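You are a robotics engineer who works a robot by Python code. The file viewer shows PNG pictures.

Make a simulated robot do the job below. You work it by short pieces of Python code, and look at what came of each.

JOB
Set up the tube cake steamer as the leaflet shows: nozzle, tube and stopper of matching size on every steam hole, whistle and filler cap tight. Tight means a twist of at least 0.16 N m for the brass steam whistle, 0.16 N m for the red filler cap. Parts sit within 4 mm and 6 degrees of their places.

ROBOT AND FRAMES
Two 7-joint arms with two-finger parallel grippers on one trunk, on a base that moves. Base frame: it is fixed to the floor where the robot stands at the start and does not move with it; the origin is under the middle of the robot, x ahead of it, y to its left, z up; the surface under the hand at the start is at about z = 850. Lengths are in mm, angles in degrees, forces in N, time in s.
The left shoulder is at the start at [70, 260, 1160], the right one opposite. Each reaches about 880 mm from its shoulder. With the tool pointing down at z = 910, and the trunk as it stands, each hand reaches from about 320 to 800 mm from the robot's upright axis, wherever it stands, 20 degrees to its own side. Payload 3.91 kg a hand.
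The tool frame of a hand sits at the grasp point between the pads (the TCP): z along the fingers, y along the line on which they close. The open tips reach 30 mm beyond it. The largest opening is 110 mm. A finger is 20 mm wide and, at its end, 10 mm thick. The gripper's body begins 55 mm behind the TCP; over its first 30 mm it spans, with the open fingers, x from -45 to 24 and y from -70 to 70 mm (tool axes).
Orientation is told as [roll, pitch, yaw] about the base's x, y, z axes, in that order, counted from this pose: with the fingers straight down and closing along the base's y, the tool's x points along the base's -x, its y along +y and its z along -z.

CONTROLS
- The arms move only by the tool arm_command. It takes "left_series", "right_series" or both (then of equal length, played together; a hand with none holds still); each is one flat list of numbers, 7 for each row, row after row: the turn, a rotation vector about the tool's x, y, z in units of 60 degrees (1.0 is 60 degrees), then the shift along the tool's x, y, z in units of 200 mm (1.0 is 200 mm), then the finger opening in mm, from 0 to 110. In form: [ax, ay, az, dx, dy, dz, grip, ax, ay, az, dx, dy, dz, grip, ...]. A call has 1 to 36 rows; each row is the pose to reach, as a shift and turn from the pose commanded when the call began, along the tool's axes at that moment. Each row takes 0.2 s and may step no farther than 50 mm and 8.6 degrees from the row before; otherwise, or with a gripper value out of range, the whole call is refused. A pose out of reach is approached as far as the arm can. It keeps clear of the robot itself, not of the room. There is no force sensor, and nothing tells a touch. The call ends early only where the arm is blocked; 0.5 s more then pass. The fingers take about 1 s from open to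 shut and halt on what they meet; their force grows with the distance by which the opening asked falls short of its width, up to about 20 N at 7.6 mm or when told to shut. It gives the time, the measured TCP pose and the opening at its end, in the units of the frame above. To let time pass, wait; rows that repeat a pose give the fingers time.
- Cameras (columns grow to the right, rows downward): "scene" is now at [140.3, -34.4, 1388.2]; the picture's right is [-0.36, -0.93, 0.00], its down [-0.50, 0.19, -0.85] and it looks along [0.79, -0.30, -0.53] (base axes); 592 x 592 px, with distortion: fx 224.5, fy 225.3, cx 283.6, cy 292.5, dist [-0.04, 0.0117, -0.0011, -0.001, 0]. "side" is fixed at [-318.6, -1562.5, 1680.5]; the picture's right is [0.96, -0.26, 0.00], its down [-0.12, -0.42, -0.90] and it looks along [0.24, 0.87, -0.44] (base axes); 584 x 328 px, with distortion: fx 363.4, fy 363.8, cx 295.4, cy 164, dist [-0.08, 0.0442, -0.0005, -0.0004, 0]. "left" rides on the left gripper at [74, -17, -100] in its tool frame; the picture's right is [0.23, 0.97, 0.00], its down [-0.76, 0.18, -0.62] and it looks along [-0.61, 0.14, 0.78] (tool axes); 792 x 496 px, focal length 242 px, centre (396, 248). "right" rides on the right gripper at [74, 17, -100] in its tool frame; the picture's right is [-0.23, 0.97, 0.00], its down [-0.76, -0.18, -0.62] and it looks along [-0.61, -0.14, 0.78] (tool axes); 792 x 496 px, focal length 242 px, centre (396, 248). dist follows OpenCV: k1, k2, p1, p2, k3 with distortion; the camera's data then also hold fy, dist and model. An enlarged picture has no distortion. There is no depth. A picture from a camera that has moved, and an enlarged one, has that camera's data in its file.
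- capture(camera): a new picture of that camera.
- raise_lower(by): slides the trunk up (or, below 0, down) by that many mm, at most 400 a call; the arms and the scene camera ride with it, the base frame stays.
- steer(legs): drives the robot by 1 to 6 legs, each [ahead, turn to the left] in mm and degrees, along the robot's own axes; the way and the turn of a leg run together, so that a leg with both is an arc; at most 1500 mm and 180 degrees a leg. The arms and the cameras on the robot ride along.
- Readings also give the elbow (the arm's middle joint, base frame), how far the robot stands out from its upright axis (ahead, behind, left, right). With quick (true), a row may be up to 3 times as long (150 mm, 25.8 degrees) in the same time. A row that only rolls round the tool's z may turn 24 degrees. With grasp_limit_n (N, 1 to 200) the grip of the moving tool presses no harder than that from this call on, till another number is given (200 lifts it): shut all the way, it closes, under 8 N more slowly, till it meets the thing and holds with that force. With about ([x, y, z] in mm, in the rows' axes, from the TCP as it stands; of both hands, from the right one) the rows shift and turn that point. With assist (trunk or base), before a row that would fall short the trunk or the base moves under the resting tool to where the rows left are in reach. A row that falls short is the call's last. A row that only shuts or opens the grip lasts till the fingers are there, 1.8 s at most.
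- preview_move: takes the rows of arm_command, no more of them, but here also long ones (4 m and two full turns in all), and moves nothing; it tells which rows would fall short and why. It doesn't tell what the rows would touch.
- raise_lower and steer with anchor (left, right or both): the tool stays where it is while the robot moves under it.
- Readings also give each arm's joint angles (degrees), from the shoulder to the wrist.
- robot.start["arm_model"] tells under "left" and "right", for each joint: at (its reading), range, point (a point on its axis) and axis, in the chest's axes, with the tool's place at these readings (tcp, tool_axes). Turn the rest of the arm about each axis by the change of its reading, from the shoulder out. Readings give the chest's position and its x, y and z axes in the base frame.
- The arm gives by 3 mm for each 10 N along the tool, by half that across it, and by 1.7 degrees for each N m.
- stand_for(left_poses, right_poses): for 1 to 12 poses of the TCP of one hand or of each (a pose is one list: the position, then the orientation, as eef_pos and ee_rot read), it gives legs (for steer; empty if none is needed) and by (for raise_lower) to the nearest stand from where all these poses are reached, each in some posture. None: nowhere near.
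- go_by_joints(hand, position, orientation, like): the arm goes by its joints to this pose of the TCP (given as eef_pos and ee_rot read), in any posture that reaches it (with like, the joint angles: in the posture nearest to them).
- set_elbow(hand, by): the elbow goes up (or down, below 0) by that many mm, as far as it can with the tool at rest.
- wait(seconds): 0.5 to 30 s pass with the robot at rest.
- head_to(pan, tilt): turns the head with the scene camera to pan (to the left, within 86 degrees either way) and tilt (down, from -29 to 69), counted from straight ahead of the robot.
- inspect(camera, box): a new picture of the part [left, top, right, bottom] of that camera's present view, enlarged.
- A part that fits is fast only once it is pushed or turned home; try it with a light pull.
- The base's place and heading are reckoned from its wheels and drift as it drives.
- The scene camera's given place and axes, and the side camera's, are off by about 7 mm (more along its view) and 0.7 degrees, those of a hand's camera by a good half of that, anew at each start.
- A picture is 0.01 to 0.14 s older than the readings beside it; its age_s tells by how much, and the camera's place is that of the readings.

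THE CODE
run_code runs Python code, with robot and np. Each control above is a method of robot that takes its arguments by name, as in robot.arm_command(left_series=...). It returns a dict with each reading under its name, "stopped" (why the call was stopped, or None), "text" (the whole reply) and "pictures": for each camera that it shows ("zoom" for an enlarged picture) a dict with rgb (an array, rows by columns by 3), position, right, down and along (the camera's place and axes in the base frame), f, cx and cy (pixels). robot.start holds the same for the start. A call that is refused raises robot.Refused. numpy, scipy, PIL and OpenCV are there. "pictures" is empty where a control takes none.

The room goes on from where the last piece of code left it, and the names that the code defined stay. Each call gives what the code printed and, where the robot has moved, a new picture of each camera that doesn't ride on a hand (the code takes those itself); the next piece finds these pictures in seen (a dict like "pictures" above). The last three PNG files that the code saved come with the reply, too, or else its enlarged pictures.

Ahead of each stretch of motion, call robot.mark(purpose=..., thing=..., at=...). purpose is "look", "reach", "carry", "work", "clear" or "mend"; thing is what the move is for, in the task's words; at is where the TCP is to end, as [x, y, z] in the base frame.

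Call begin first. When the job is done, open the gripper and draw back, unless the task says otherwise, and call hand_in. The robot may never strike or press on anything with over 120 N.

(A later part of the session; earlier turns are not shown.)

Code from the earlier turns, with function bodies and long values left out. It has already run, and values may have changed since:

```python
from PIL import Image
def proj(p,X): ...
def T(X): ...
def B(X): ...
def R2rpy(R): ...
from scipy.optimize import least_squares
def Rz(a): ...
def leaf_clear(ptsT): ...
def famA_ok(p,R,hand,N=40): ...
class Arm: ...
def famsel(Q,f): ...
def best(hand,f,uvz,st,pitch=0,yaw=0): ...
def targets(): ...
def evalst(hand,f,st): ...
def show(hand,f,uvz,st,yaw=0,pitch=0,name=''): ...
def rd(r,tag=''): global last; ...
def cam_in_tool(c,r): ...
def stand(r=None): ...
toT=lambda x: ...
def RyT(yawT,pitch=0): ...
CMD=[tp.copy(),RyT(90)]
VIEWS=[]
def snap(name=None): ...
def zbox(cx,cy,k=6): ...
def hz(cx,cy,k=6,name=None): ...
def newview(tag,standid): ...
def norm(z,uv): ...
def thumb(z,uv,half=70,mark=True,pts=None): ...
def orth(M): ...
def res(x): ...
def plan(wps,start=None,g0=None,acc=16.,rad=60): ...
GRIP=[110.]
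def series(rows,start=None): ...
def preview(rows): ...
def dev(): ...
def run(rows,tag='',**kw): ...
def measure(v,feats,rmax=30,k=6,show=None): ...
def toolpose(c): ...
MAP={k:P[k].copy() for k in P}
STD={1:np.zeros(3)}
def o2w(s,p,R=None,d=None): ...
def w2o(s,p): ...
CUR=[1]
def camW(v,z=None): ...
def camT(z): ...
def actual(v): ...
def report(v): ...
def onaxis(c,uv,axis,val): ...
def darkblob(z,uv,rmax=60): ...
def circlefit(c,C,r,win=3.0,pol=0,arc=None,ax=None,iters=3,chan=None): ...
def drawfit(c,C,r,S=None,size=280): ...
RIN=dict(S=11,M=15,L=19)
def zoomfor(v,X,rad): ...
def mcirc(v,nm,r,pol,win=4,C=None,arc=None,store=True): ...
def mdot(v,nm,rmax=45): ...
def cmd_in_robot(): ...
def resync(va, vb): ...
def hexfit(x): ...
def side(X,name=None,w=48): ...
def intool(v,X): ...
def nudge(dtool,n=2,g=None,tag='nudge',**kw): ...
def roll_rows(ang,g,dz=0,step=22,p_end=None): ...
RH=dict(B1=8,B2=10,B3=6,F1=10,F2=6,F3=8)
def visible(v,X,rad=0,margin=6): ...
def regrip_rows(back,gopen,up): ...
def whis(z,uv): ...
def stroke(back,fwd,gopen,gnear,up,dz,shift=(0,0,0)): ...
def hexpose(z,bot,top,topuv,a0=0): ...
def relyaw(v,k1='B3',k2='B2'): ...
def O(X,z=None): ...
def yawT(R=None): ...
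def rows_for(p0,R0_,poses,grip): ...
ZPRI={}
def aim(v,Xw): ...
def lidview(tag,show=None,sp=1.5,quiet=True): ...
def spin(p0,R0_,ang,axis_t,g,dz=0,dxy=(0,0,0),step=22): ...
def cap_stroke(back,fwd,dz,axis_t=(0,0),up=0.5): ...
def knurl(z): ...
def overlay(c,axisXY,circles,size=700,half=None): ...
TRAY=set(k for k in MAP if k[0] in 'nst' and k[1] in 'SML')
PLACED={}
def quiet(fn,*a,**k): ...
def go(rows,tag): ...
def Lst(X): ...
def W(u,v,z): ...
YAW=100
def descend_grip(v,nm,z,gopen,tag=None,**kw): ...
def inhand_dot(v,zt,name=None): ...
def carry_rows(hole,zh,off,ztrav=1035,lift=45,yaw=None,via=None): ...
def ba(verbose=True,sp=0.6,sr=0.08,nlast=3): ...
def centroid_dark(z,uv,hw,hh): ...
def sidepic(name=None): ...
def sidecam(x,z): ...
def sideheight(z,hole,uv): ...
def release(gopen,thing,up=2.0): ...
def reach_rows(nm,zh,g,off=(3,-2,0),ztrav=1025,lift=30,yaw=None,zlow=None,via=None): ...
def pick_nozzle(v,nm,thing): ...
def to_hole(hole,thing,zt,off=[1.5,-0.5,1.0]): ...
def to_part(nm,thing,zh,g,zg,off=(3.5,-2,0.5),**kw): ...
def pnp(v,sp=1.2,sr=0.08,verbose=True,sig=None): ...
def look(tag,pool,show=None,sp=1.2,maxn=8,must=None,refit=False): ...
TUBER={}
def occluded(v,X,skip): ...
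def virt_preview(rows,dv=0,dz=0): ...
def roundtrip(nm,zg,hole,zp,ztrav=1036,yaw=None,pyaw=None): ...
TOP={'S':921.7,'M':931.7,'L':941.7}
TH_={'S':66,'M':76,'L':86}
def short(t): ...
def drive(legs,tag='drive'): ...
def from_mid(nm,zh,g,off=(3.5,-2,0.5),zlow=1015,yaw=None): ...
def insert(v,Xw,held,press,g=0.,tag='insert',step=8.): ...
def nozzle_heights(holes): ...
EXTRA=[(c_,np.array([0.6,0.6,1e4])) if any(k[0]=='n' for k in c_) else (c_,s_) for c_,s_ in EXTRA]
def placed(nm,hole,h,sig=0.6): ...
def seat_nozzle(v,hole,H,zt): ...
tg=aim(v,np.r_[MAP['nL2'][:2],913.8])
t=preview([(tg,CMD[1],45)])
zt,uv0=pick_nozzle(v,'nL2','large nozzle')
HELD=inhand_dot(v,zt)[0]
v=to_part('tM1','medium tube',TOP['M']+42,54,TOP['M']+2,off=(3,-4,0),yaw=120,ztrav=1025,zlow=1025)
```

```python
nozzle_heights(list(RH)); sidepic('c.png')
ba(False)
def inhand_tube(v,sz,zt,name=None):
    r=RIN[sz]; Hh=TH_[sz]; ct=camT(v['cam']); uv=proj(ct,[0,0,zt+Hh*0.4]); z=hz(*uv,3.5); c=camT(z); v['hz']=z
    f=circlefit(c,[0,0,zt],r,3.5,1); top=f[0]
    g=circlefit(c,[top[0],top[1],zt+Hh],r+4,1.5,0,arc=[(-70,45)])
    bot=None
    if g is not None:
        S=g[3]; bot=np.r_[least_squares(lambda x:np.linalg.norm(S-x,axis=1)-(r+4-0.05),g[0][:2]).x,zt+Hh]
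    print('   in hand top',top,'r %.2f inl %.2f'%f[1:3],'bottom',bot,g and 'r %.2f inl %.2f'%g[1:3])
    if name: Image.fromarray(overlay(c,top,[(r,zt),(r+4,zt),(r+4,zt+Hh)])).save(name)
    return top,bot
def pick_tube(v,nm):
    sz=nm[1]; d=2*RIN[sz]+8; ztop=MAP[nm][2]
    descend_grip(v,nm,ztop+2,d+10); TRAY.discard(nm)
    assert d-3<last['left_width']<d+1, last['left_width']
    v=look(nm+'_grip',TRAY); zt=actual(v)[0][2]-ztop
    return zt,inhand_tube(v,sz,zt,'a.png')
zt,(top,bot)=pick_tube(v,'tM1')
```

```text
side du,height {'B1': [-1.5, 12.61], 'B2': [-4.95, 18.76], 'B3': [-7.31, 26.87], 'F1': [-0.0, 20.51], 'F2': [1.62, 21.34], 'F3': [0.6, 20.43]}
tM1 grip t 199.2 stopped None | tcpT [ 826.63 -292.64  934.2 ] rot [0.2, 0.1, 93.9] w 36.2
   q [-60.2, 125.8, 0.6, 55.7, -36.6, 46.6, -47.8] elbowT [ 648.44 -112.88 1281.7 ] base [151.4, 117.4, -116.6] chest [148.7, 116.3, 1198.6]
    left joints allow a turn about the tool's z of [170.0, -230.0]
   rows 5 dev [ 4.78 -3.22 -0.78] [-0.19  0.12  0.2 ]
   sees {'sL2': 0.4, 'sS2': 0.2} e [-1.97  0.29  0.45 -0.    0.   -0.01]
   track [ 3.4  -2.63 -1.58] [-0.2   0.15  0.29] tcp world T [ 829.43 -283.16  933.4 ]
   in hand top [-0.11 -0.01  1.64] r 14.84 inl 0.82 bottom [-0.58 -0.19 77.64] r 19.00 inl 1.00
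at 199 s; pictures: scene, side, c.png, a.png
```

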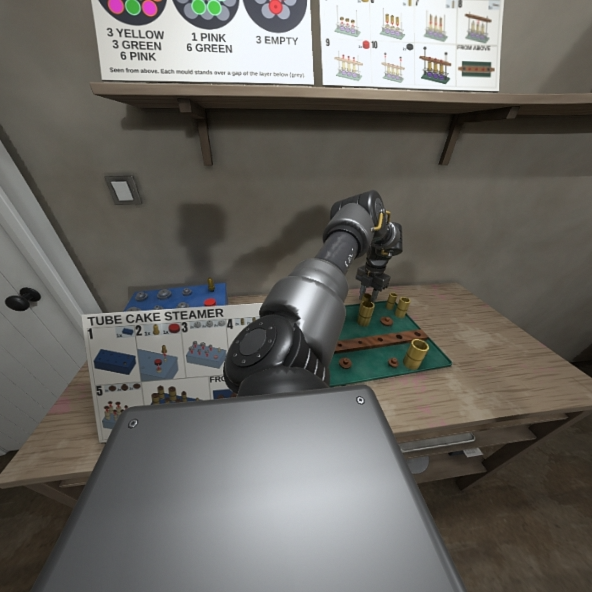

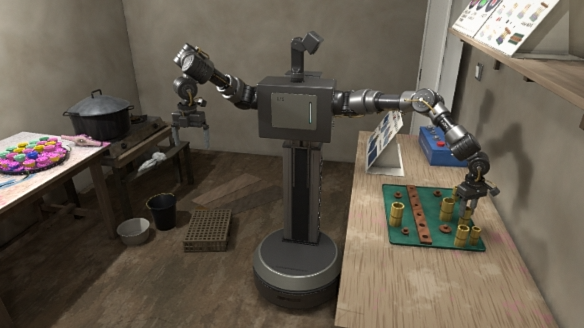

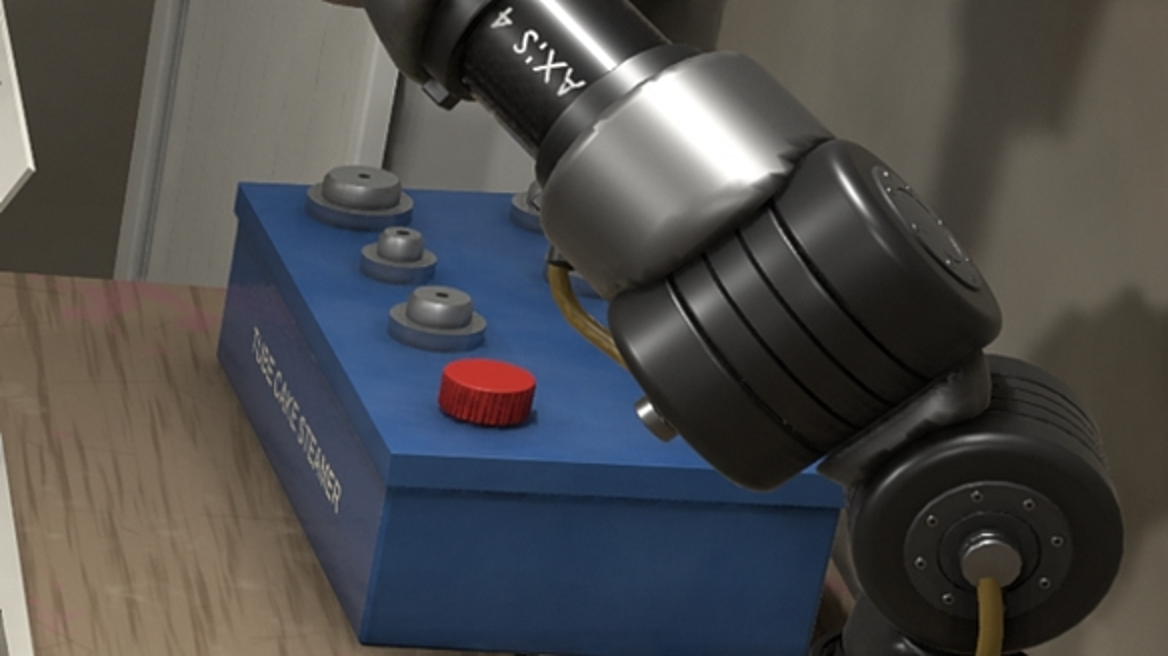

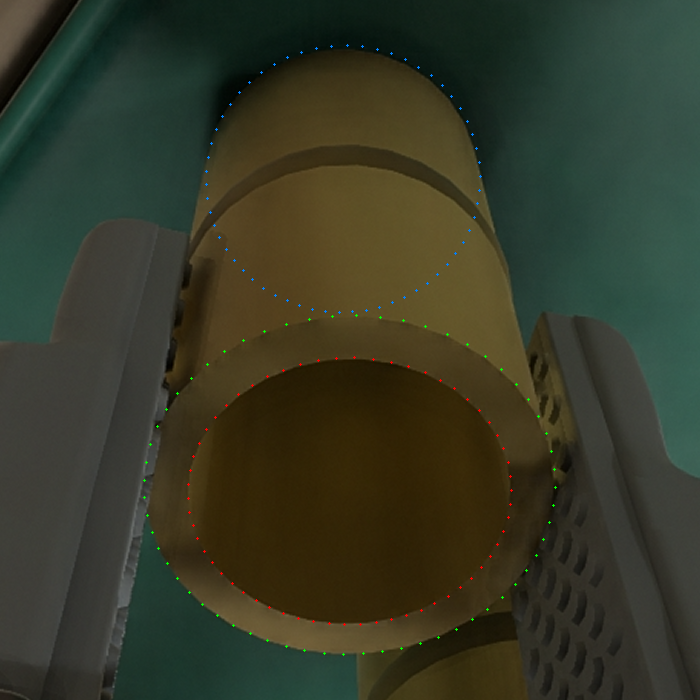

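```python
def tube_carry(hole,sz,zt,off,dv=0,hover=True,yaw=None,lift=None):
    Hh=TH_[sz]+zt; ztrav=990+Hh; zh=965.7+7+Hh; c=T(o2w(CUR[0],CMD[0])); yaw=YAW if yaw is None else yaw
    tg=O(MAP['n'+hole],zh)-B(off)-B([0,dv,0])
    wps=[dict(p=np.r_[CMD[0][:2],(lift or 965)+Hh],g=0,v=36,r=18),dict(p=W(max(740,c[0]),-10,ztrav-5),R=RyT(yaw)),dict(p=W(822,305,ztrav),r=80),dict(p=np.r_[tg[:2],ztrav],r=12)]
    if hover: wps.append(dict(p=tg,v=16))
    return plan(wps,g0=0)
robot.mark(purpose='carry',thing='medium tube',at=Lst(O(MAP['nB1'],954.7+76+zt)))
go(tube_carry('B1','M',zt,[0,-2,0],dv=97,hover=False),'to B1')
drive([[-104,0]])
tg=O(MAP['nB1'],965.7+7+76+zt)-B([*dev()[0][:2],0])
rows=plan([dict(p=tg,v=16)],acc=10); go(rows,'B1 hover')
def look_tube(hole,sz,zt,**kw):
    v=look('t'+hole+'_hover',set(PLACED)-{'n'+hole},'b.png',**kw); print('   nozzle in tool',intool(v,MAP['n'+hole])); Image.fromarray(v['rgb']).save('c.png')
    top,bot=inhand_tube(v,sz,zt); zz=side(MAP[hole]+B([10,3,40]),'a.png'); return v,top,bot
v,top,bot=look_tube('B1','M',zt,sp=5,refit=True); print(STD[CUR[0]])
```

```text
to B1 t 204.0 stopped None | tcpT [ 882.67  452.75 1067.  ] rot [-0.1, 0.0, 74.3] w 36.2
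   q [49.4, 132.3, -134.7, 46.5, -31.0, 67.0, -137.0] elbowT [ 636.39  288.87 1335.3 ] base [151.4, 117.4, -116.6] chest [148.8, 116.4, 1198.6]
    left joints allow a turn about the tool's z of [60.0, -340.0]
   rows 22 dev [-1.98 -4.79 -0.64] [ 0.02 -0.1   0.6 ]
drive t 205.9 stopped None | tcpT [ 882.37  551.99 1067.9 ] rot [-0.1, -0.2, 74.4] w 36.2
   q [49.4, 132.4, -134.6, 46.6, -31.0, 66.8, -136.9] elbowT [ 636.68  390.96 1339.2 ] base [191.4, 202.2, -116.5] chest [192.8, 202.9, 1198.2]
   stand [  82.    266.07  -90.2  1198.2 ] dev [-0.99 -3.49  0.26] [ 0.21 -0.06  0.6 ] est diff [-2.95 -3.01 -1.49]
B1 hover t 206.9 stopped None | tcpT [ 885.9   553.18 1049.9 ] rot [0.0, -0.1, 74.4] w 36.2
   q [51.7, 131.4, -136.1, 46.0, -30.5, 65.7, -136.4] elbowT [ 640.71  392.51 1328.4 ] base [191.4, 202.3, -116.5] chest [193.5, 204.3, 1198.6]
    left joints allow a turn about the tool's z of [60.0, -340.0]
   rows 3 dev [ 0.27 -2.85 -0.44] [0.1  0.02 0.6 ]
   sees {'nB2': 0.1, 'nF2': 0.1, 'nF1': 0.0} e [ 0.    0.    0.2  -0.    0.01 -0.  ]
   track [-2.06 -3.44  1.3 ] [0.02 0.02 0.58] tcp world T [ 885.71  563.17 1051.64]
   nozzle in tool [ 1.22  1.96 85.8 ]
   in hand top [-0.3  -0.06  1.64] r 14.86 inl 0.97 bottom [-0.71 -0.2  77.64] r 18.98 inl 0.85
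[ 6.61  8.57 -0.  ]
at 207 s; pictures: scene, side, b.png, c.png, a.png
```

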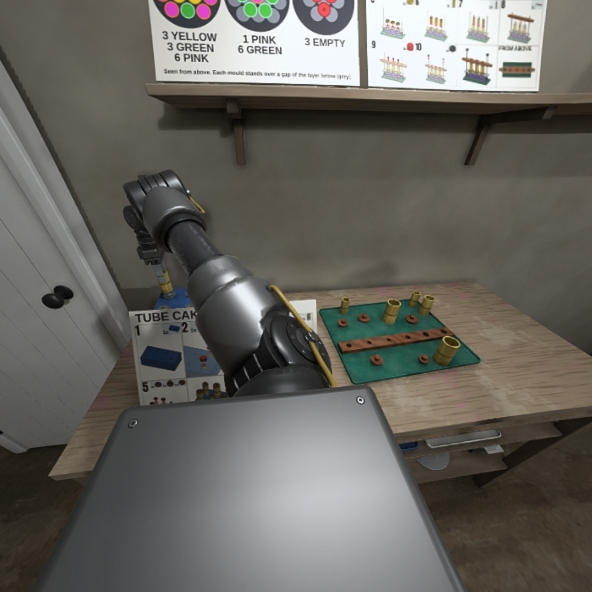

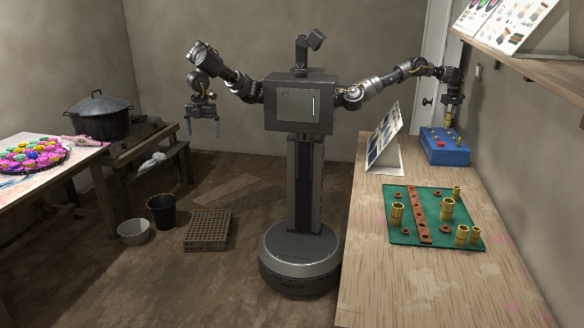

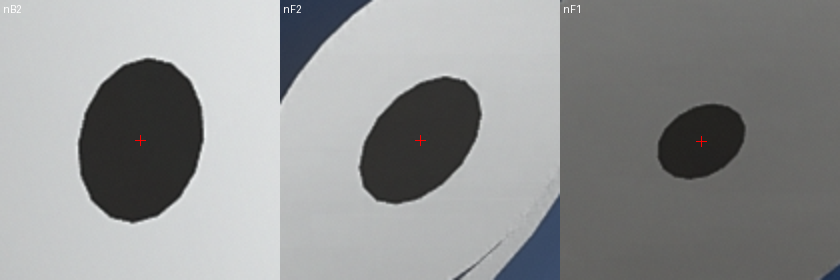

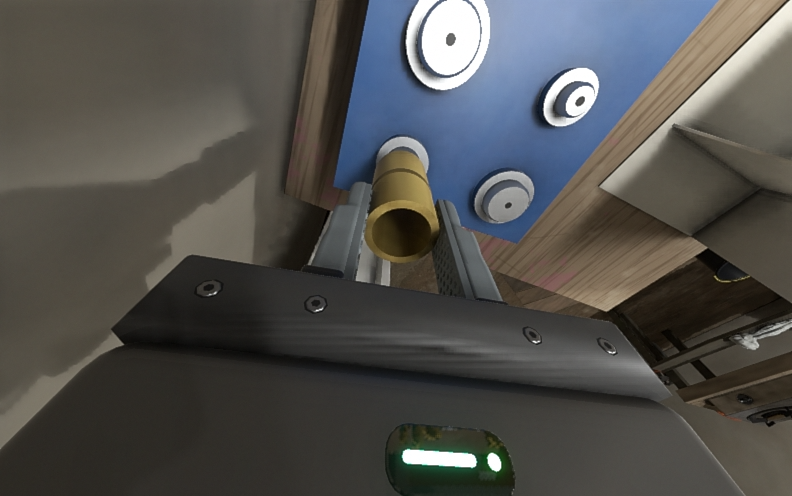

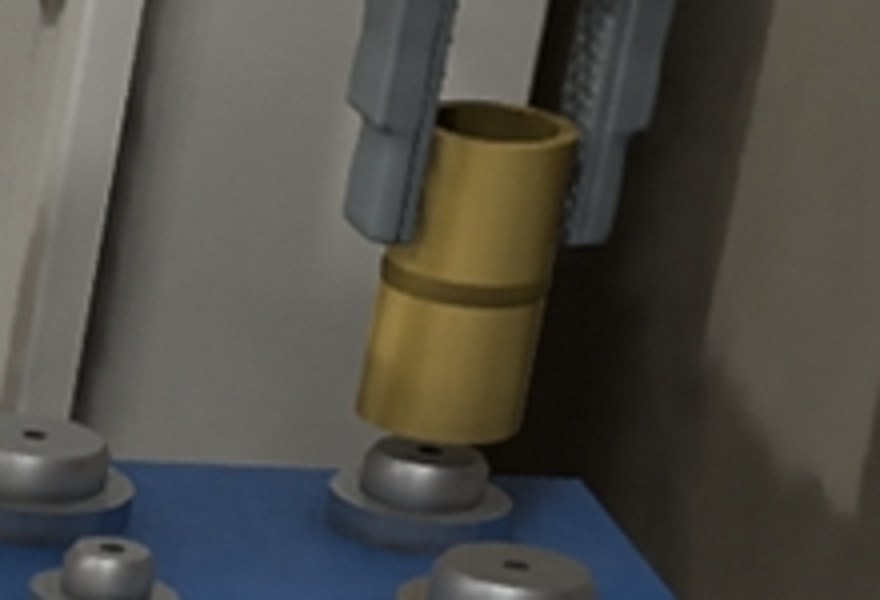

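```python
def flange_direct(v,hole,sz):
    X=intool(v,MAP['n'+hole]-[0,0,11]); c=camT(v['hz']); r=RIN[sz]+6
    f=circlefit(c,X,r,1.8,-1,arc=[(-75,50)])
    if f is None or f[2]<0.5: print('   flange not fitted',f and f[:3]); return X
    C=np.r_[least_squares(lambda x:np.linalg.norm(f[3]-x,axis=1)-(r-0.08),f[0][:2]).x,X[2]]
    print('   flange by map',X,'direct',C,'r %.2f inl %.2f'%f[1:3]); return C
def seat_tube(v,hole,sz,zt,bot):
    C=flange_direct(v,hole,sz); X=intool(v,MAP['n'+hole]-[0,0,11]); assert np.linalg.norm(C-X)<1.5
    p,R=o2w(v['stand'],*actual(v)); tgt=p+R@(0.7*C+0.3*X)
    insert(v,tgt,bot,1.5)
    v=look('t'+hole+'_in',set(PLACED)-{'n'+hole}); v['skip']=True
    top,bot2=inhand_tube(v,sz,zt); t=intool(v,MAP['n'+hole]-[0,0,11]); gap=t[2]-(zt+TH_[sz]); print('   flange in tool',t,'gap',round(gap,2))
    side(MAP[hole]+B([10,3,40]),'a.png')
    assert gap<3.0 and np.linalg.norm(top[:2]-bot[:2])<2.0
    del PLACED['n'+hole]; nm='t'+hole; TUBER[nm]=RIN[sz]
    MAP[nm]=MAP[hole]+[0,0,9.7+TH_[sz]]; ZPRI[nm]=(MAP[nm][2],0.5); PLACED[nm]=hole; EXTRA.append(({nm:1,hole:-1},np.array([1.,1.,1e4])))
    return v
v=seat_tube(v,'B1','M',zt,bot)
```

```text
flange by map [ 1.23  1.96 96.8 ] direct [ 2.01  1.17 96.8 ] r 21.19 inl 1.00
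   shift [ -1.13  -2.73 -19.16]
insert t 208.2 stopped None | tcpT [ 884.6   551.53 1031.8 ] rot [0.0, -0.1, 74.4] w 36.2
   q [53.4, 131.2, -136.4, 47.3, -30.4, 63.0, -135.9] elbowT [ 641.39  394.07 1318.3 ] base [191.4, 202.3, -116.5] chest [193.0, 204.6, 1198.7]
    left joints allow a turn about the tool's z of [60.0, -340.0]
   rows 5 dev [ 0.1  -1.76  2.13] [0.1  0.02 0.6 ]
   sees {'nB2': 0.5, 'nF2': 1.2, 'nF1': 0.4} e [-2.21  0.43  0.81 -0.    0.03 -0.02]
   track [-1.71 -3.25  3.22] [ 0.12 -0.13  0.6 ] tcp world T [ 884.93  560.63 1032.89]
   in hand top [-0.31 -0.05  1.64] r 14.87 inl 0.97 bottom [-0.78 -0.14 77.64] r 19.03 inl 0.97
   flange in tool [-1.04  0.96 78.05] gap 0.41
at 208 s; pictures: scene, side, a.png
```

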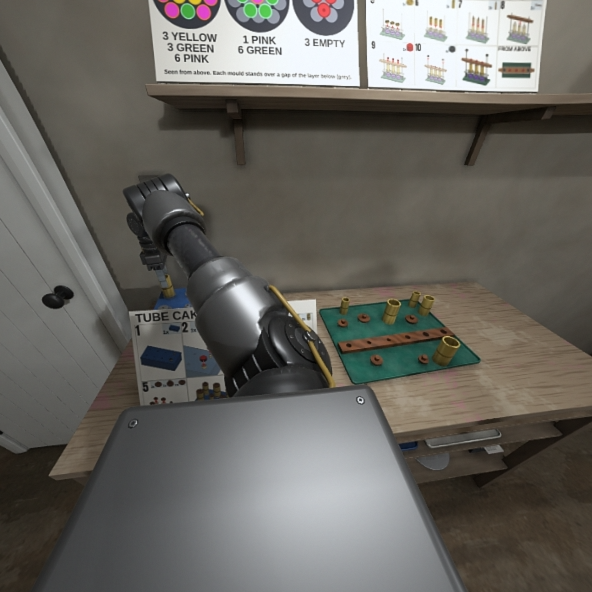

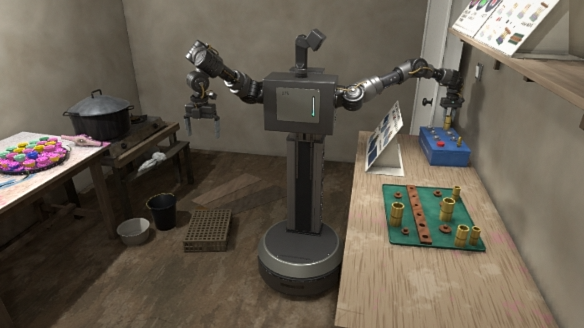

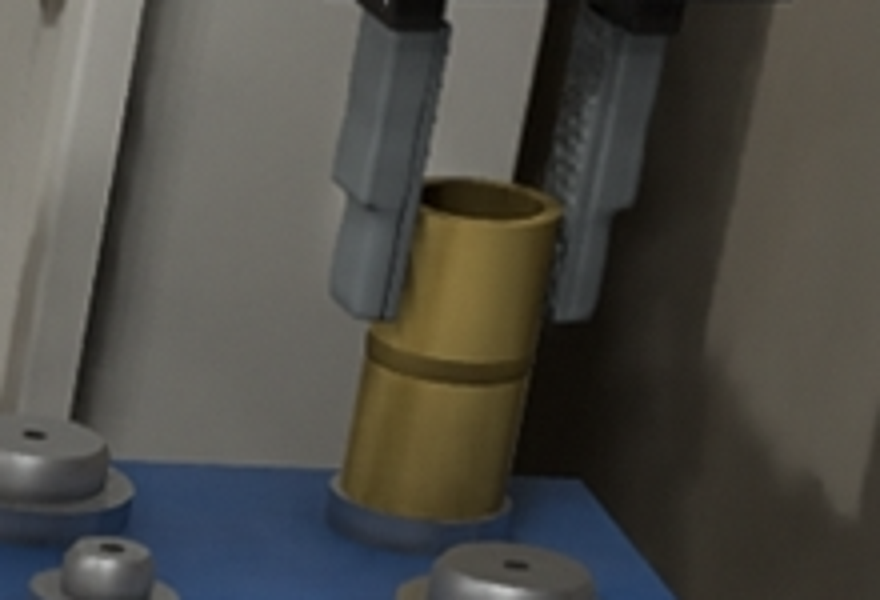

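```python
def reach_rows(nm,zh,g,off=(3,-2,0),ztrav=1025,lift=30,yaw=None,zlow=None,zmid=None):
    tg=O(MAP[nm],zh)-B(off); yaw=YAW if yaw is None else yaw; t=T(MAP[nm]); zlow=zlow or ztrav-10
    wps=[dict(p=CMD[0]+[0,0,max(lift,ztrav-CMD[0][2])],v=32,r=12),dict(p=W(822,305,zmid or ztrav),r=80),
         dict(p=W(max(730,t[0]),0,zlow),R=RyT(yaw),g=g,r=60),dict(p=np.r_[tg[:2],max(zh+35,zlow-20)],r=25),dict(p=tg,v=25)]
    return plan(wps)
def fetch_tube(nm,thing,ztop_here,yaw=None,off=(3,-3,0)):
    sz=nm[1]; v=to_part(nm,thing,TOP[sz]+42,2*RIN[sz]+24,TOP[sz]+2,off=off,yaw=yaw,ztrav=ztop_here+46,zmid=1060,zlow=1030)
    return v
release(50,'medium tube')
v=fetch_tube('tL1','large tube',1031)
VIEWS.pop(); v=look('tL1_hover',TRAY,must='tL1',refit=True); t=intool(v,MAP['tL1']); print(t); assert np.abs(t[:2]).max()<6
zt,(top,bot)=pick_tube(v,'tL1')
def tube_to(hole,sz,zt,thing,off,**kw):
    robot.mark(purpose='carry',thing=thing,at=Lst(O(MAP['n'+hole],954.7+TH_[sz]+zt)))
    go(tube_carry(hole,sz,zt,off,**kw),hole+' hover'); return look_tube(hole,sz,zt)
v,top,bot=tube_to('B2','L',zt,'large tube',[-1,-3,1])
```

```text
open t 208.8 stopped None | tcpT [ 884.91  551.58 1031.4 ] rot [0.0, -0.1, 74.4] w 50.2
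   q [53.3, 131.2, -136.3, 47.5, -30.4, 62.9, -135.9] elbowT [ 641.39  394.07 1318.3 ] base [191.4, 202.3, -116.5] chest [193.7, 204.5, 1198.5]
    left joints allow a turn about the tool's z of [60.0, -340.0]
   rows 1 dev [ 0.41 -1.72 -0.27] [0.1  0.02 0.6 ]
tL1 hover t 213.9 stopped None | tcpT [ 766.78 -264.77  981.8 ] rot [-0.2, -0.1, 74.3] w 61.3
   q [-59.8, 135.8, 2.8, 54.6, -39.5, 51.5, -61.0] elbowT [ 602.99  -57.04 1309.4 ] base [191.4, 202.3, -116.5] chest [193.8, 204.1, 1196.6]
    left joints allow a turn about the tool's z of [170.0, -250.0]
   rows 23 dev [ 6.2  -3.41 -1.9 ] [ 0.13 -0.18  0.6 ]
   sees {'tL1': 0.4, 'sL2': 1.5, 'sL1': 1.2, 'tL2': 0.8, 'sS2': 0.6, 'sS1': 0.3} e [ 0.32 -1.22  0.26  0.04  0.05  0.23]
   track [ 6.54 -4.16 -1.17] [ 0.15 -0.14  0.7 ] tcp world T [ 769.22 -254.93  982.53]
   target in tool [-1.71  3.38 40.78]
   sees {'tL1': 0.2, 'sL2': 0.2, 'sL1': 0.5, 'tL2': 0.2, 'sS2': 0.2, 'sS1': 0.2} e [-0.51 -0.1   0.15  0.04  0.07  0.1 ]
   track [ 5.3  -3.53 -1.29] [ 0.14 -0.12  0.57] tcp world T [ 769.26 -254.79  982.41]
[-1.63  3.4  40.69]
tL1 grip t 216.2 stopped None | tcpT [ 764.42 -262.92  942.1 ] rot [-0.1, -0.1, 74.1] w 44.6
   q [-64.3, 134.5, 5.4, 54.9, -36.5, 48.3, -58.9] elbowT [ 607.51  -57.15 1285.8 ] base [191.4, 202.3, -116.5] chest [194.1, 204.2, 1196.6]
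    left joints allow a turn about the tool's z of [160.0, -240.0]
   rows 5 dev [ 7.39 -2.65 -2.9 ] [ 0.12 -0.08  0.4 ]
   sees {'sL2': 0.5, 'sS1': 0.9} e [-0.47 -0.6   0.91  0.03  0.05  0.09]
   track [ 7.06 -3.77 -1.61] [ 0.23 -0.13  0.5 ] tcp world T [ 767.46 -253.96  943.39]
   in hand top [-0.69 -0.05  1.68] r 18.84 inl 0.88 bottom [-0.78  0.16 87.68] r 23.12 inl 1.00
B2 hover t 221.3 stopped None | tcpT [ 892.95  472.11 1058.3 ] rot [-0.1, -0.1, 74.1] w 44.6
   q [43.5, 133.3, -117.1, 58.7, -42.1, 56.1, -135.9] elbowT [ 638.34  372.71 1361.1 ] base [191.4, 202.2, -116.5] chest [194.9, 205.5, 1198.4]
    left joints allow a turn about the tool's z of [80.0, -340.0]
   rows 23 dev [ 2.54 -1.6  -1.08] [ 0.12 -0.08  0.4 ]
   sees {'nB3': 2.0, 'nF3': 1.5, 'nF2': 2.3} e [-1.7  -0.21 -0.49  0.    0.    0.04]
   track [ 0.83 -2.1   0.79] [ 0.15 -0.05  0.35] tcp world T [ 892.59  482.04 1060.17]
   nozzle in tool [ 0.79  2.09 94.4 ]
   in hand top [-0.79 -0.04  1.68] r 18.86 inl 0.97 bottom [-0.89  0.18 87.68] r 22.97 inl 0.54
at 221 s; pictures: scene, side, b.png, c.png, a.png
```

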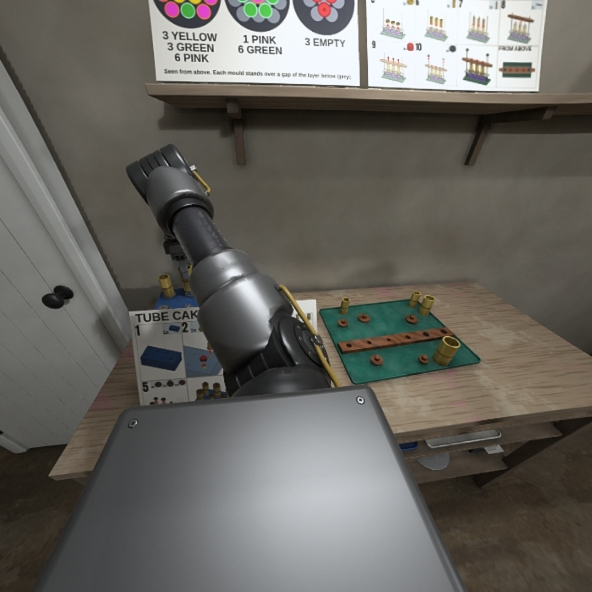

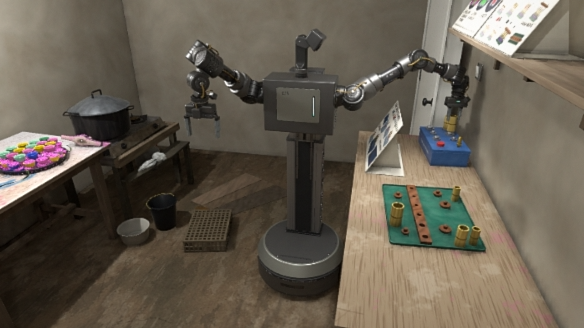

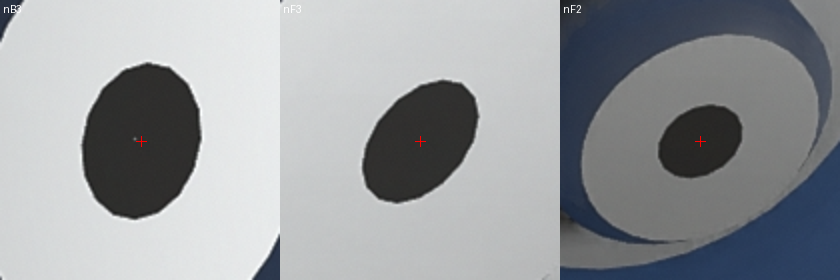

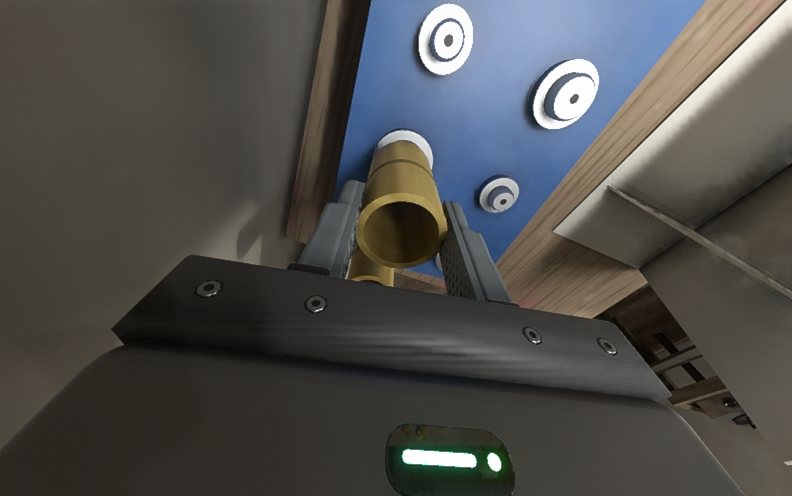

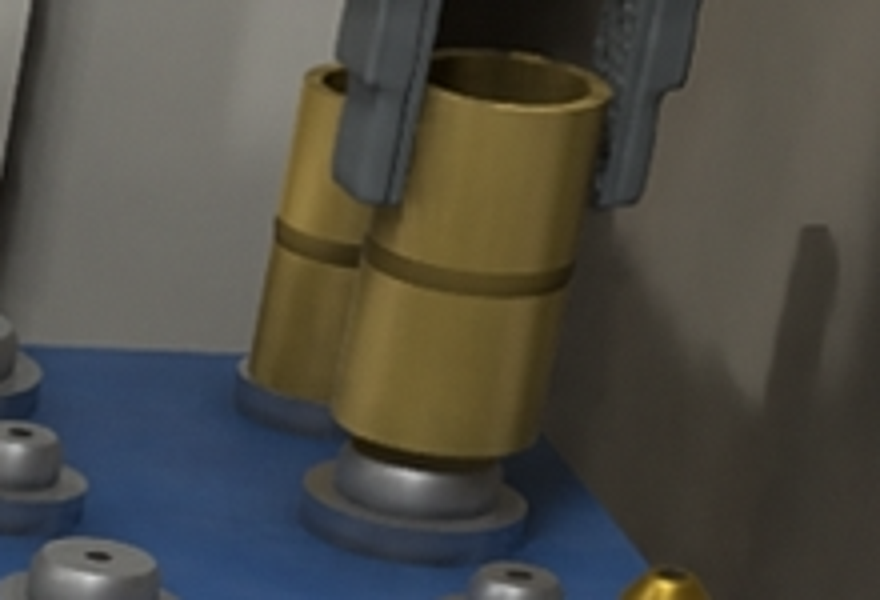

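```python
v=seat_tube(v,'B2','L',zt,bot)
release(58,'large tube')
v=fetch_tube('tS1','small tube',1041,off=(4.5,-3,-1)); t=intool(v,MAP['tS1']); assert np.abs(t[:2]).max()<6
zt,(top,bot)=pick_tube(v,'tS1')
v,top,bot=tube_to('B3','S',zt,'small tube',[1,-2,1],lift=900)
```

```text
flange by map [  0.82   2.1  105.4 ] direct [  0.76   1.93 105.4 ] r 25.35 inl 0.81
   shift [ -1.46  -1.92 -17.73]
insert t 222.6 stopped None | tcpT [ 888.6   468.06 1041.3 ] rot [-0.6, -0.3, 74.1] w 44.6
   q [45.4, 133.9, -116.6, 61.8, -41.9, 51.9, -134.7] elbowT [ 635.01  378.76 1358.8 ] base [191.4, 202.3, -116.5] chest [194.8, 205.4, 1198.5]
    left joints allow a turn about the tool's z of [80.0, -340.0]
   rows 4 dev [-0.36 -3.74  1.15] [ 0.4  -0.54  0.4 ]
   sees {'nB3': 2.1, 'nF3': 1.6, 'nF2': 1.6} e [-0.78 -0.07  0.84  0.    0.02  0.05]
   track [-1.02 -3.72  1.86] [ 0.36 -0.52  0.41] tcp world T [ 889.28  478.5  1042.01]
   in hand top [-0.78 -0.06  1.68] r 18.86 inl 0.97 bottom [-0.94  0.16 87.68] r 23.17 inl 0.97
   flange in tool [-1.92 -1.06 87.27] gap -0.41
open t 223.2 stopped None | tcpT [ 888.55  467.93 1041.2 ] rot [-0.1, 0.1, 74.1] w 58.3
   q [45.4, 133.7, -116.9, 61.4, -41.9, 52.9, -134.8] elbowT [ 635.6   379.83 1358.5 ] base [191.4, 202.2, -116.5] chest [194.9, 205.3, 1198.4]
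    left joints allow a turn about the tool's z of [80.0, -340.0]
   rows 1 dev [-0.4  -3.87 -0.95] [-0.08 -0.12  0.4 ]
tS1 hover t 227.3 stopped None | tcpT [ 826.37 -106.82  962.5 ] rot [-0.1, 0.0, 74.4] w 46.1
   q [-33.7, 116.5, -7.9, 72.3, -52.6, 33.4, -78.7] elbowT [ 682.76   76.31 1318.8 ] base [191.4, 202.2, -116.5] chest [194.7, 205.3, 1198.1]
    left joints allow a turn about the tool's z of [160.0, -270.0]
   rows 18 dev [ 4.92 -2.44 -2.2 ] [ 0.02 -0.1   0.7 ]
   sees {'tS1': 0.2, 'sL1': 0.3, 'sM2': 1.2} e [-0.48 -0.84 -0.69 -0.03 -0.04  0.08]
   track [ 4.4  -3.63 -1.8 ] [ 0.14 -0.04  0.74] tcp world T [828.79 -97.76 962.9 ]
   target in tool [-0.51 -0.16 41.08]
tS1 grip t 229.2 stopped None | tcpT [ 827.62 -106.42  924.5 ] rot [0.0, -0.2, 74.4] w 28.6
   q [-40.5, 114.8, -4.9, 71.4, -48.4, 31.8, -76.9] elbowT [ 687.03   71.28 1298.7 ] base [191.4, 202.2, -116.5] chest [194.9, 205.3, 1198.1]
    left joints allow a turn about the tool's z of [150.0, -270.0]
   rows 6 dev [ 6.08 -2.67 -1.12] [0.2  0.04 0.7 ]
   sees {'sL1': 0.3, 'sM2': 0.7} e [-1.25 -0.42  0.1  -0.    0.01  0.07]
   track [ 4.82 -4.78 -0.1 ] [0.31 0.06 0.76] tcp world T [829.31 -98.28 925.52]
   in hand top [-1.11 -0.24  3.7 ] r 10.83 inl 0.74 bottom [-1.3   0.11 69.7 ] r 15.02 inl 0.95
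B3 hover t 233.0 stopped None | tcpT [ 897.54  390.16 1039.5 ] rot [0.0, -0.4, 74.3] w 28.2
   q [42.3, 132.3, -103.2, 67.7, -50.2, 46.0, -130.3] elbowT [ 643.1   356.99 1366.5 ] base [191.4, 202.2, -116.5] chest [195.1, 205.3, 1198.4]
    left joints allow a turn about the tool's z of [110.0, -320.0]
   rows 17 dev [ 2.52 -1.59 -1.9 ] [0.39 0.07 0.6 ]
   sees {'nF3': 0.1} e [-0.11 -0.19 -0.03 -0.    0.    0.  ]
   track [ 2.26 -3.09  0.59] [0.18 0.16 0.63] tcp world T [ 898.84  399.11 1041.99]
   nozzle in tool [-1.03  0.86 76.1 ]
   in hand top [-1.13 -0.13  3.7 ] r 10.83 inl 0.96 bottom [-1.33 -0.04 69.7 ] r 14.89 inl 0.72
at 233 s; pictures: scene, side, b.png, c.png, a.png
```

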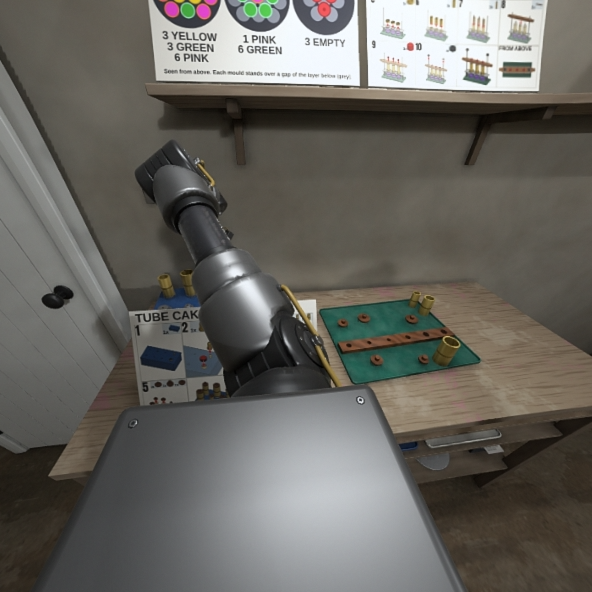

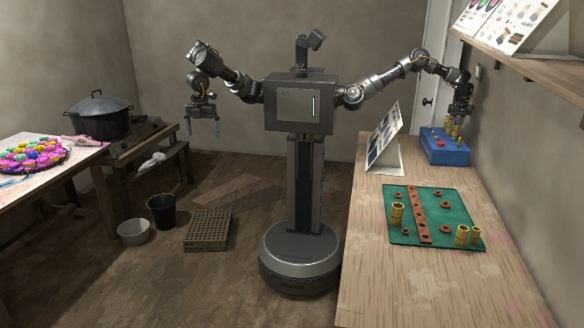

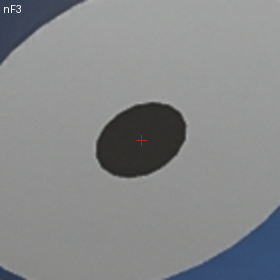

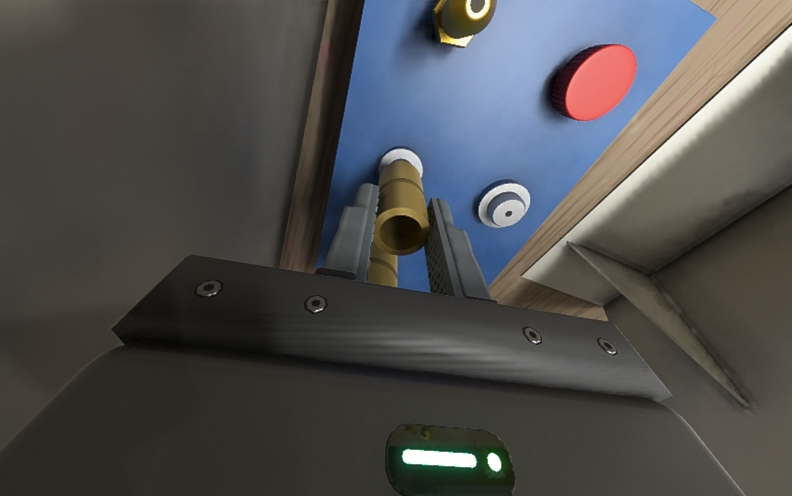

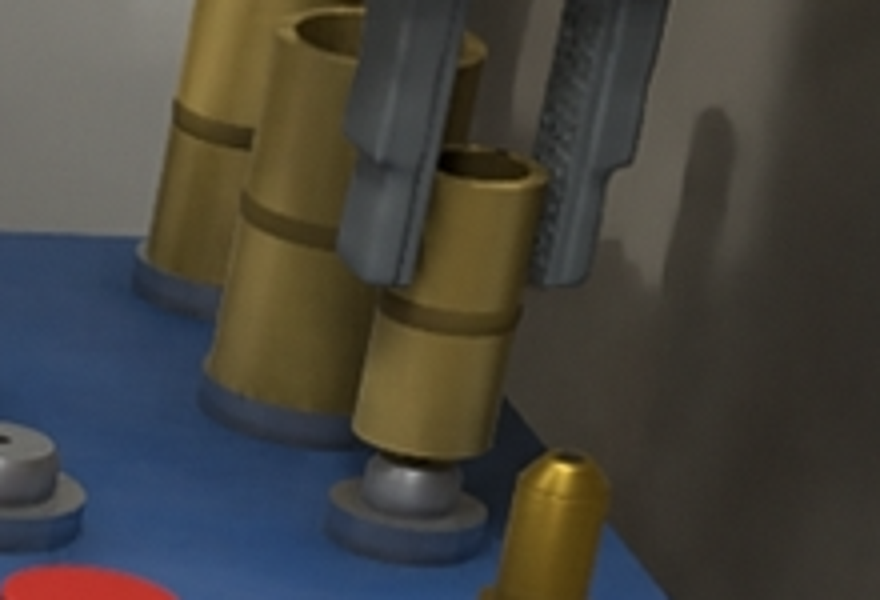

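```python
v=seat_tube(v,'B3','S',zt,bot)
release(42,'small tube')
robot.mark(purpose='reach',thing='large tube',at=Lst(O(MAP['tL2'],TOP['L']+2)))
go(plan([dict(p=np.r_[CMD[0][:2],1067],v=32,r=12),dict(p=W(822,305,1060),r=80),dict(p=W(745,30,1035),g=55)]),'to mid')
drive([[98,0]])
go(from_mid('tL2',TOP['L']+42,62,off=(4,-3,-1),zlow=1030),'tL2 hover')
v=look('tL2_hover',TRAY,must='tL2',sp=5,refit=True); print('   target in tool',intool(v,MAP['tL2']),STD[CUR[0]]); Image.fromarray(v['rgb']).save('b.png')
```

```text
flange by map [-0.99  0.84 87.1 ] direct [-0.29  0.26 87.1 ] r 17.16 inl 1.00
   shift [ -0.37  -0.84 -17.4 ]
insert t 234.2 stopped None | tcpT [ 896.59  388.02 1022.  ] rot [-0.3, -0.2, 74.4] w 28.2
   q [44.5, 132.0, -104.2, 69.1, -49.3, 43.3, -129.2] elbowT [ 646.31  364.27 1358.1 ] base [191.4, 202.2, -116.5] chest [194.4, 205.4, 1198.5]
    left joints allow a turn about the tool's z of [110.0, -320.0]
   rows 4 dev [ 1.94 -2.9  -0.49] [ 0.25 -0.26  0.7 ]
   sees {'nF3': 1.0} e [-1.75 -0.61  0.24 -0.    0.01  0.01]
   track [ 0.36 -3.34  1.97] [ 0.32 -0.31  0.8 ] tcp world T [ 896.59  398.02 1024.46]
   in hand top [-1.12 -0.16  3.7 ] r 10.82 inl 0.95 bottom [-1.39 -0.04 69.7 ] r 14.99 inl 0.95
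   flange in tool [-1.64 -0.96 69.58] gap -0.12
open t 234.9 stopped None | tcpT [ 896.55  389.9  1025.  ] rot [-0.3, -0.2, 74.4] w 42.6
   q [44.6, 132.3, -104.2, 69.4, -49.3, 43.1, -129.2] elbowT [ 646.81  366.19 1358.8 ] base [191.4, 202.2, -116.5] chest [195.2, 205.4, 1198.3]
    left joints allow a turn about the tool's z of [110.0, -320.0]
   rows 1 dev [ 1.9  -1.02  0.51] [ 0.25 -0.26  0.7 ]
to mid t 238.4 stopped None | tcpT [ 747.33   15.19 1034.2 ] rot [-0.1, 0.1, 74.6] w 54.6
   q [20.3, 121.4, -40.5, 108.1, -64.6, 22.5, -72.0] elbowT [ 674.64  233.82 1373.7 ] base [191.4, 202.2, -116.5] chest [193.5, 204.7, 1198.4]
    left joints allow a turn about the tool's z of [100.0, -240.0]
   rows 13 dev [ 4.92 -4.79 -0.8 ] [-0.08 -0.12  0.9 ]
drive t 240.3 stopped None | tcpT [ 748.54  -80.03 1035.5 ] rot [-0.1, 0.2, 74.7] w 54.6
   q [20.4, 121.4, -40.7, 108.1, -64.5, 22.4, -72.0] elbowT [ 674.01  137.58 1375.7 ] base [147.5, 119.0, -116.7] chest [150.5, 118.0, 1198.9]
   stand [  79.51  172.03  -90.4  1198.9 ] dev [ 7.07 -4.09  0.5 ] [-0.18 -0.13  1.2 ] est diff [-3.37  0.99 -0.39]
tL2 hover t 243.2 stopped None | tcpT [ 567.64 -341.66  984.6 ] rot [-0.3, 0.2, 74.5] w 61.4
   q [-47.5, 135.8, 20.3, 96.2, -50.4, 24.7, -36.2] elbowT [ 597.57 -127.31 1366.  ] base [147.5, 119.0, -116.7] chest [149.1, 116.6, 1198.7]
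    left joints allow a turn about the tool's z of [140.0, -220.0]
   rows 12 dev [ 8.94 -7.69 -0.1 ] [-0.14 -0.33  0.8 ]
   sees {'tL2': 0.1, 'sS2': 0.1, 'sL2': 0.3, 'sL1': 0.2} e [ 0.    0.   -0.75  0.05 -0.    0.  ]
   track [ 9.06 -8.32  0.45] [-0.25 -0.24  0.84] tcp world T [ 571.72 -335.03  985.15]
   target in tool [-8.58  4.14 43.45] [1.82 3.2  0.42]
at 243 s; pictures: scene, side, a.png, b.png
```

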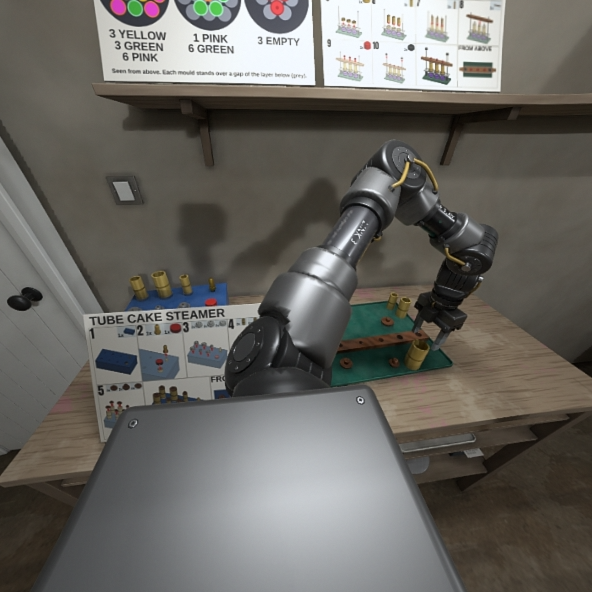

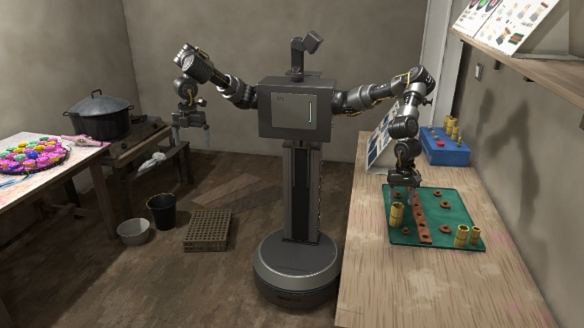

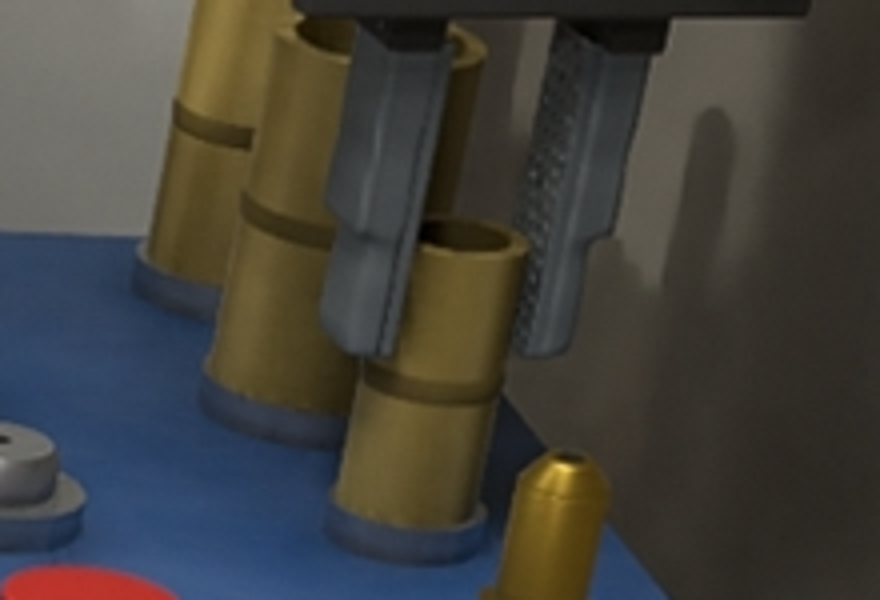

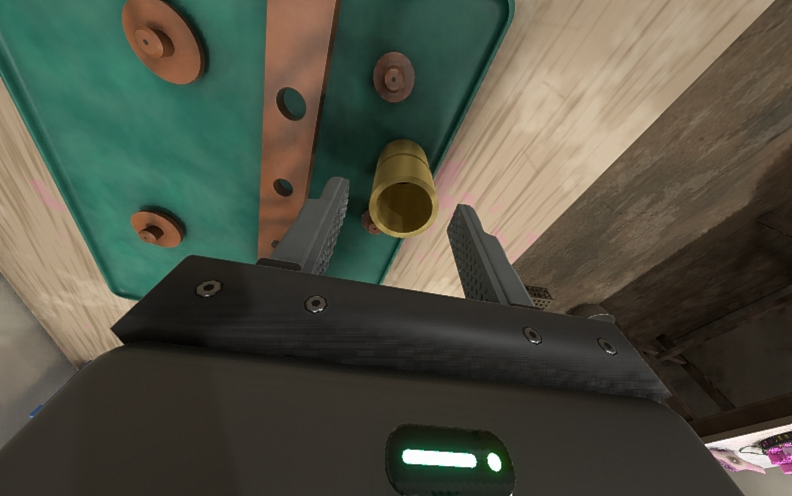

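```python
def sync(v,dyaw):
    p,R=actual(v); CMD[1]=Rz(dyaw)@CMD[1]; CMD[0]=np.r_[p[:2],CMD[0][2]]; v['cmd']=(CMD[0].copy(),CMD[1].copy())
sync(v,0.7)
def descend_grip(v,nm,z,gopen,tag=None,**kw):
    tg=aim(v,np.r_[MAP[nm][:2],z]); h=CMD[0][2]-tg[2]; n=max(3,int(np.ceil(h/13))+1)
    s=np.linspace(0,1,n+1)[1:]; s=0.5*s+0.5*(1-np.cos(np.pi*s))/2; lat=np.linalg.norm((tg-CMD[0])[:2])
    if lat>4: s=np.r_[s[0]*0.35,s]
    rows=[(np.r_[CMD[0][:2]+(tg-CMD[0])[:2]*(0.6 if i==0 and lat>4 else 1),CMD[0][2]-h*x],CMD[1],GRIP[0]+(gopen-GRIP[0])*x) for i,x in enumerate(s)]
    rows.append((tg,CMD[1],0.)); return run(rows,tag or nm+' grip',**kw)
zt,(top,bot)=pick_tube(v,'tL2')
v,top,bot=tube_to('F1','L',zt,'large tube',[-1,0,0.5],lift=905)
```

```text
tL2 grip t 245.9 stopped None | tcpT [ 564.09 -335.16  942.3 ] rot [-0.2, 0.1, 74.5] w 45.5
   q [-52.4, 134.7, 20.6, 97.6, -46.9, 19.9, -34.6] elbowT [ 600.92 -137.03 1340.4 ] base [147.5, 119.0, -116.7] chest [149.1, 116.5, 1198.7]
    left joints allow a turn about the tool's z of [140.0, -210.0]
   rows 7 dev [ 1.82 -0.34 -0.89] [-0.06 -0.22  0.1 ]
   sees {'sS2': 0.4, 'sL2': 0.2, 'sL1': 0.3} e [-0.03 -0.2   0.48  0.   -0.02 -0.09]
   track [ 1.8  -0.49 -0.97] [-0.19 -0.25  0.13] tcp world T [ 567.97 -328.09  942.22]
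   in hand top [-1.24 -0.1   0.58] r 18.82 inl 0.79 bottom [-1.98  0.28 86.58] r 22.91 inl 0.97
Traceback (most recent call last):
  File "code105", line 12, in <module>
    v,top,bot=tube_to('F1','L',zt,'large tube',[-1,0,0.5],lift=905)
              ~~~~~~~^^^^^^^^^^^^^^^^^^^^^^^^^^^^^^^^^^^^^^^^^^^^^^
  File "code102", line 16, in tube_to
    go(tube_carry(hole,sz,zt,off,**kw),hole+' hover'); return look_tube(hole,sz,zt)
    ~~^^^^^^^^^^^^^^^^^^^^^^^^^^^^^^^^^^^^^^^^^^^^^^^
  File "code73", line 39, in go
    if not t.startswith('every'): raise RuntimeError(f'{len(rows)} rows: '+t)
                                  ^^^^^^^^^^^^^^^^^^^^^^^^^^^^^^^^^^^^^^^^^^^
RuntimeError: 25 rows: left hand would fall short: row 18, 19, 20, 21, 22, 23, 24, 25 (row 18: joint 2, 5 at its end (1 is at the shoulder); short by 22.0 mm and 0.0 degrees; another posture of the arm reaches the last pose; with assist the robot looks for a place from which the rows are in reach)
at 246 s; pictures: scene, side, a.png
```

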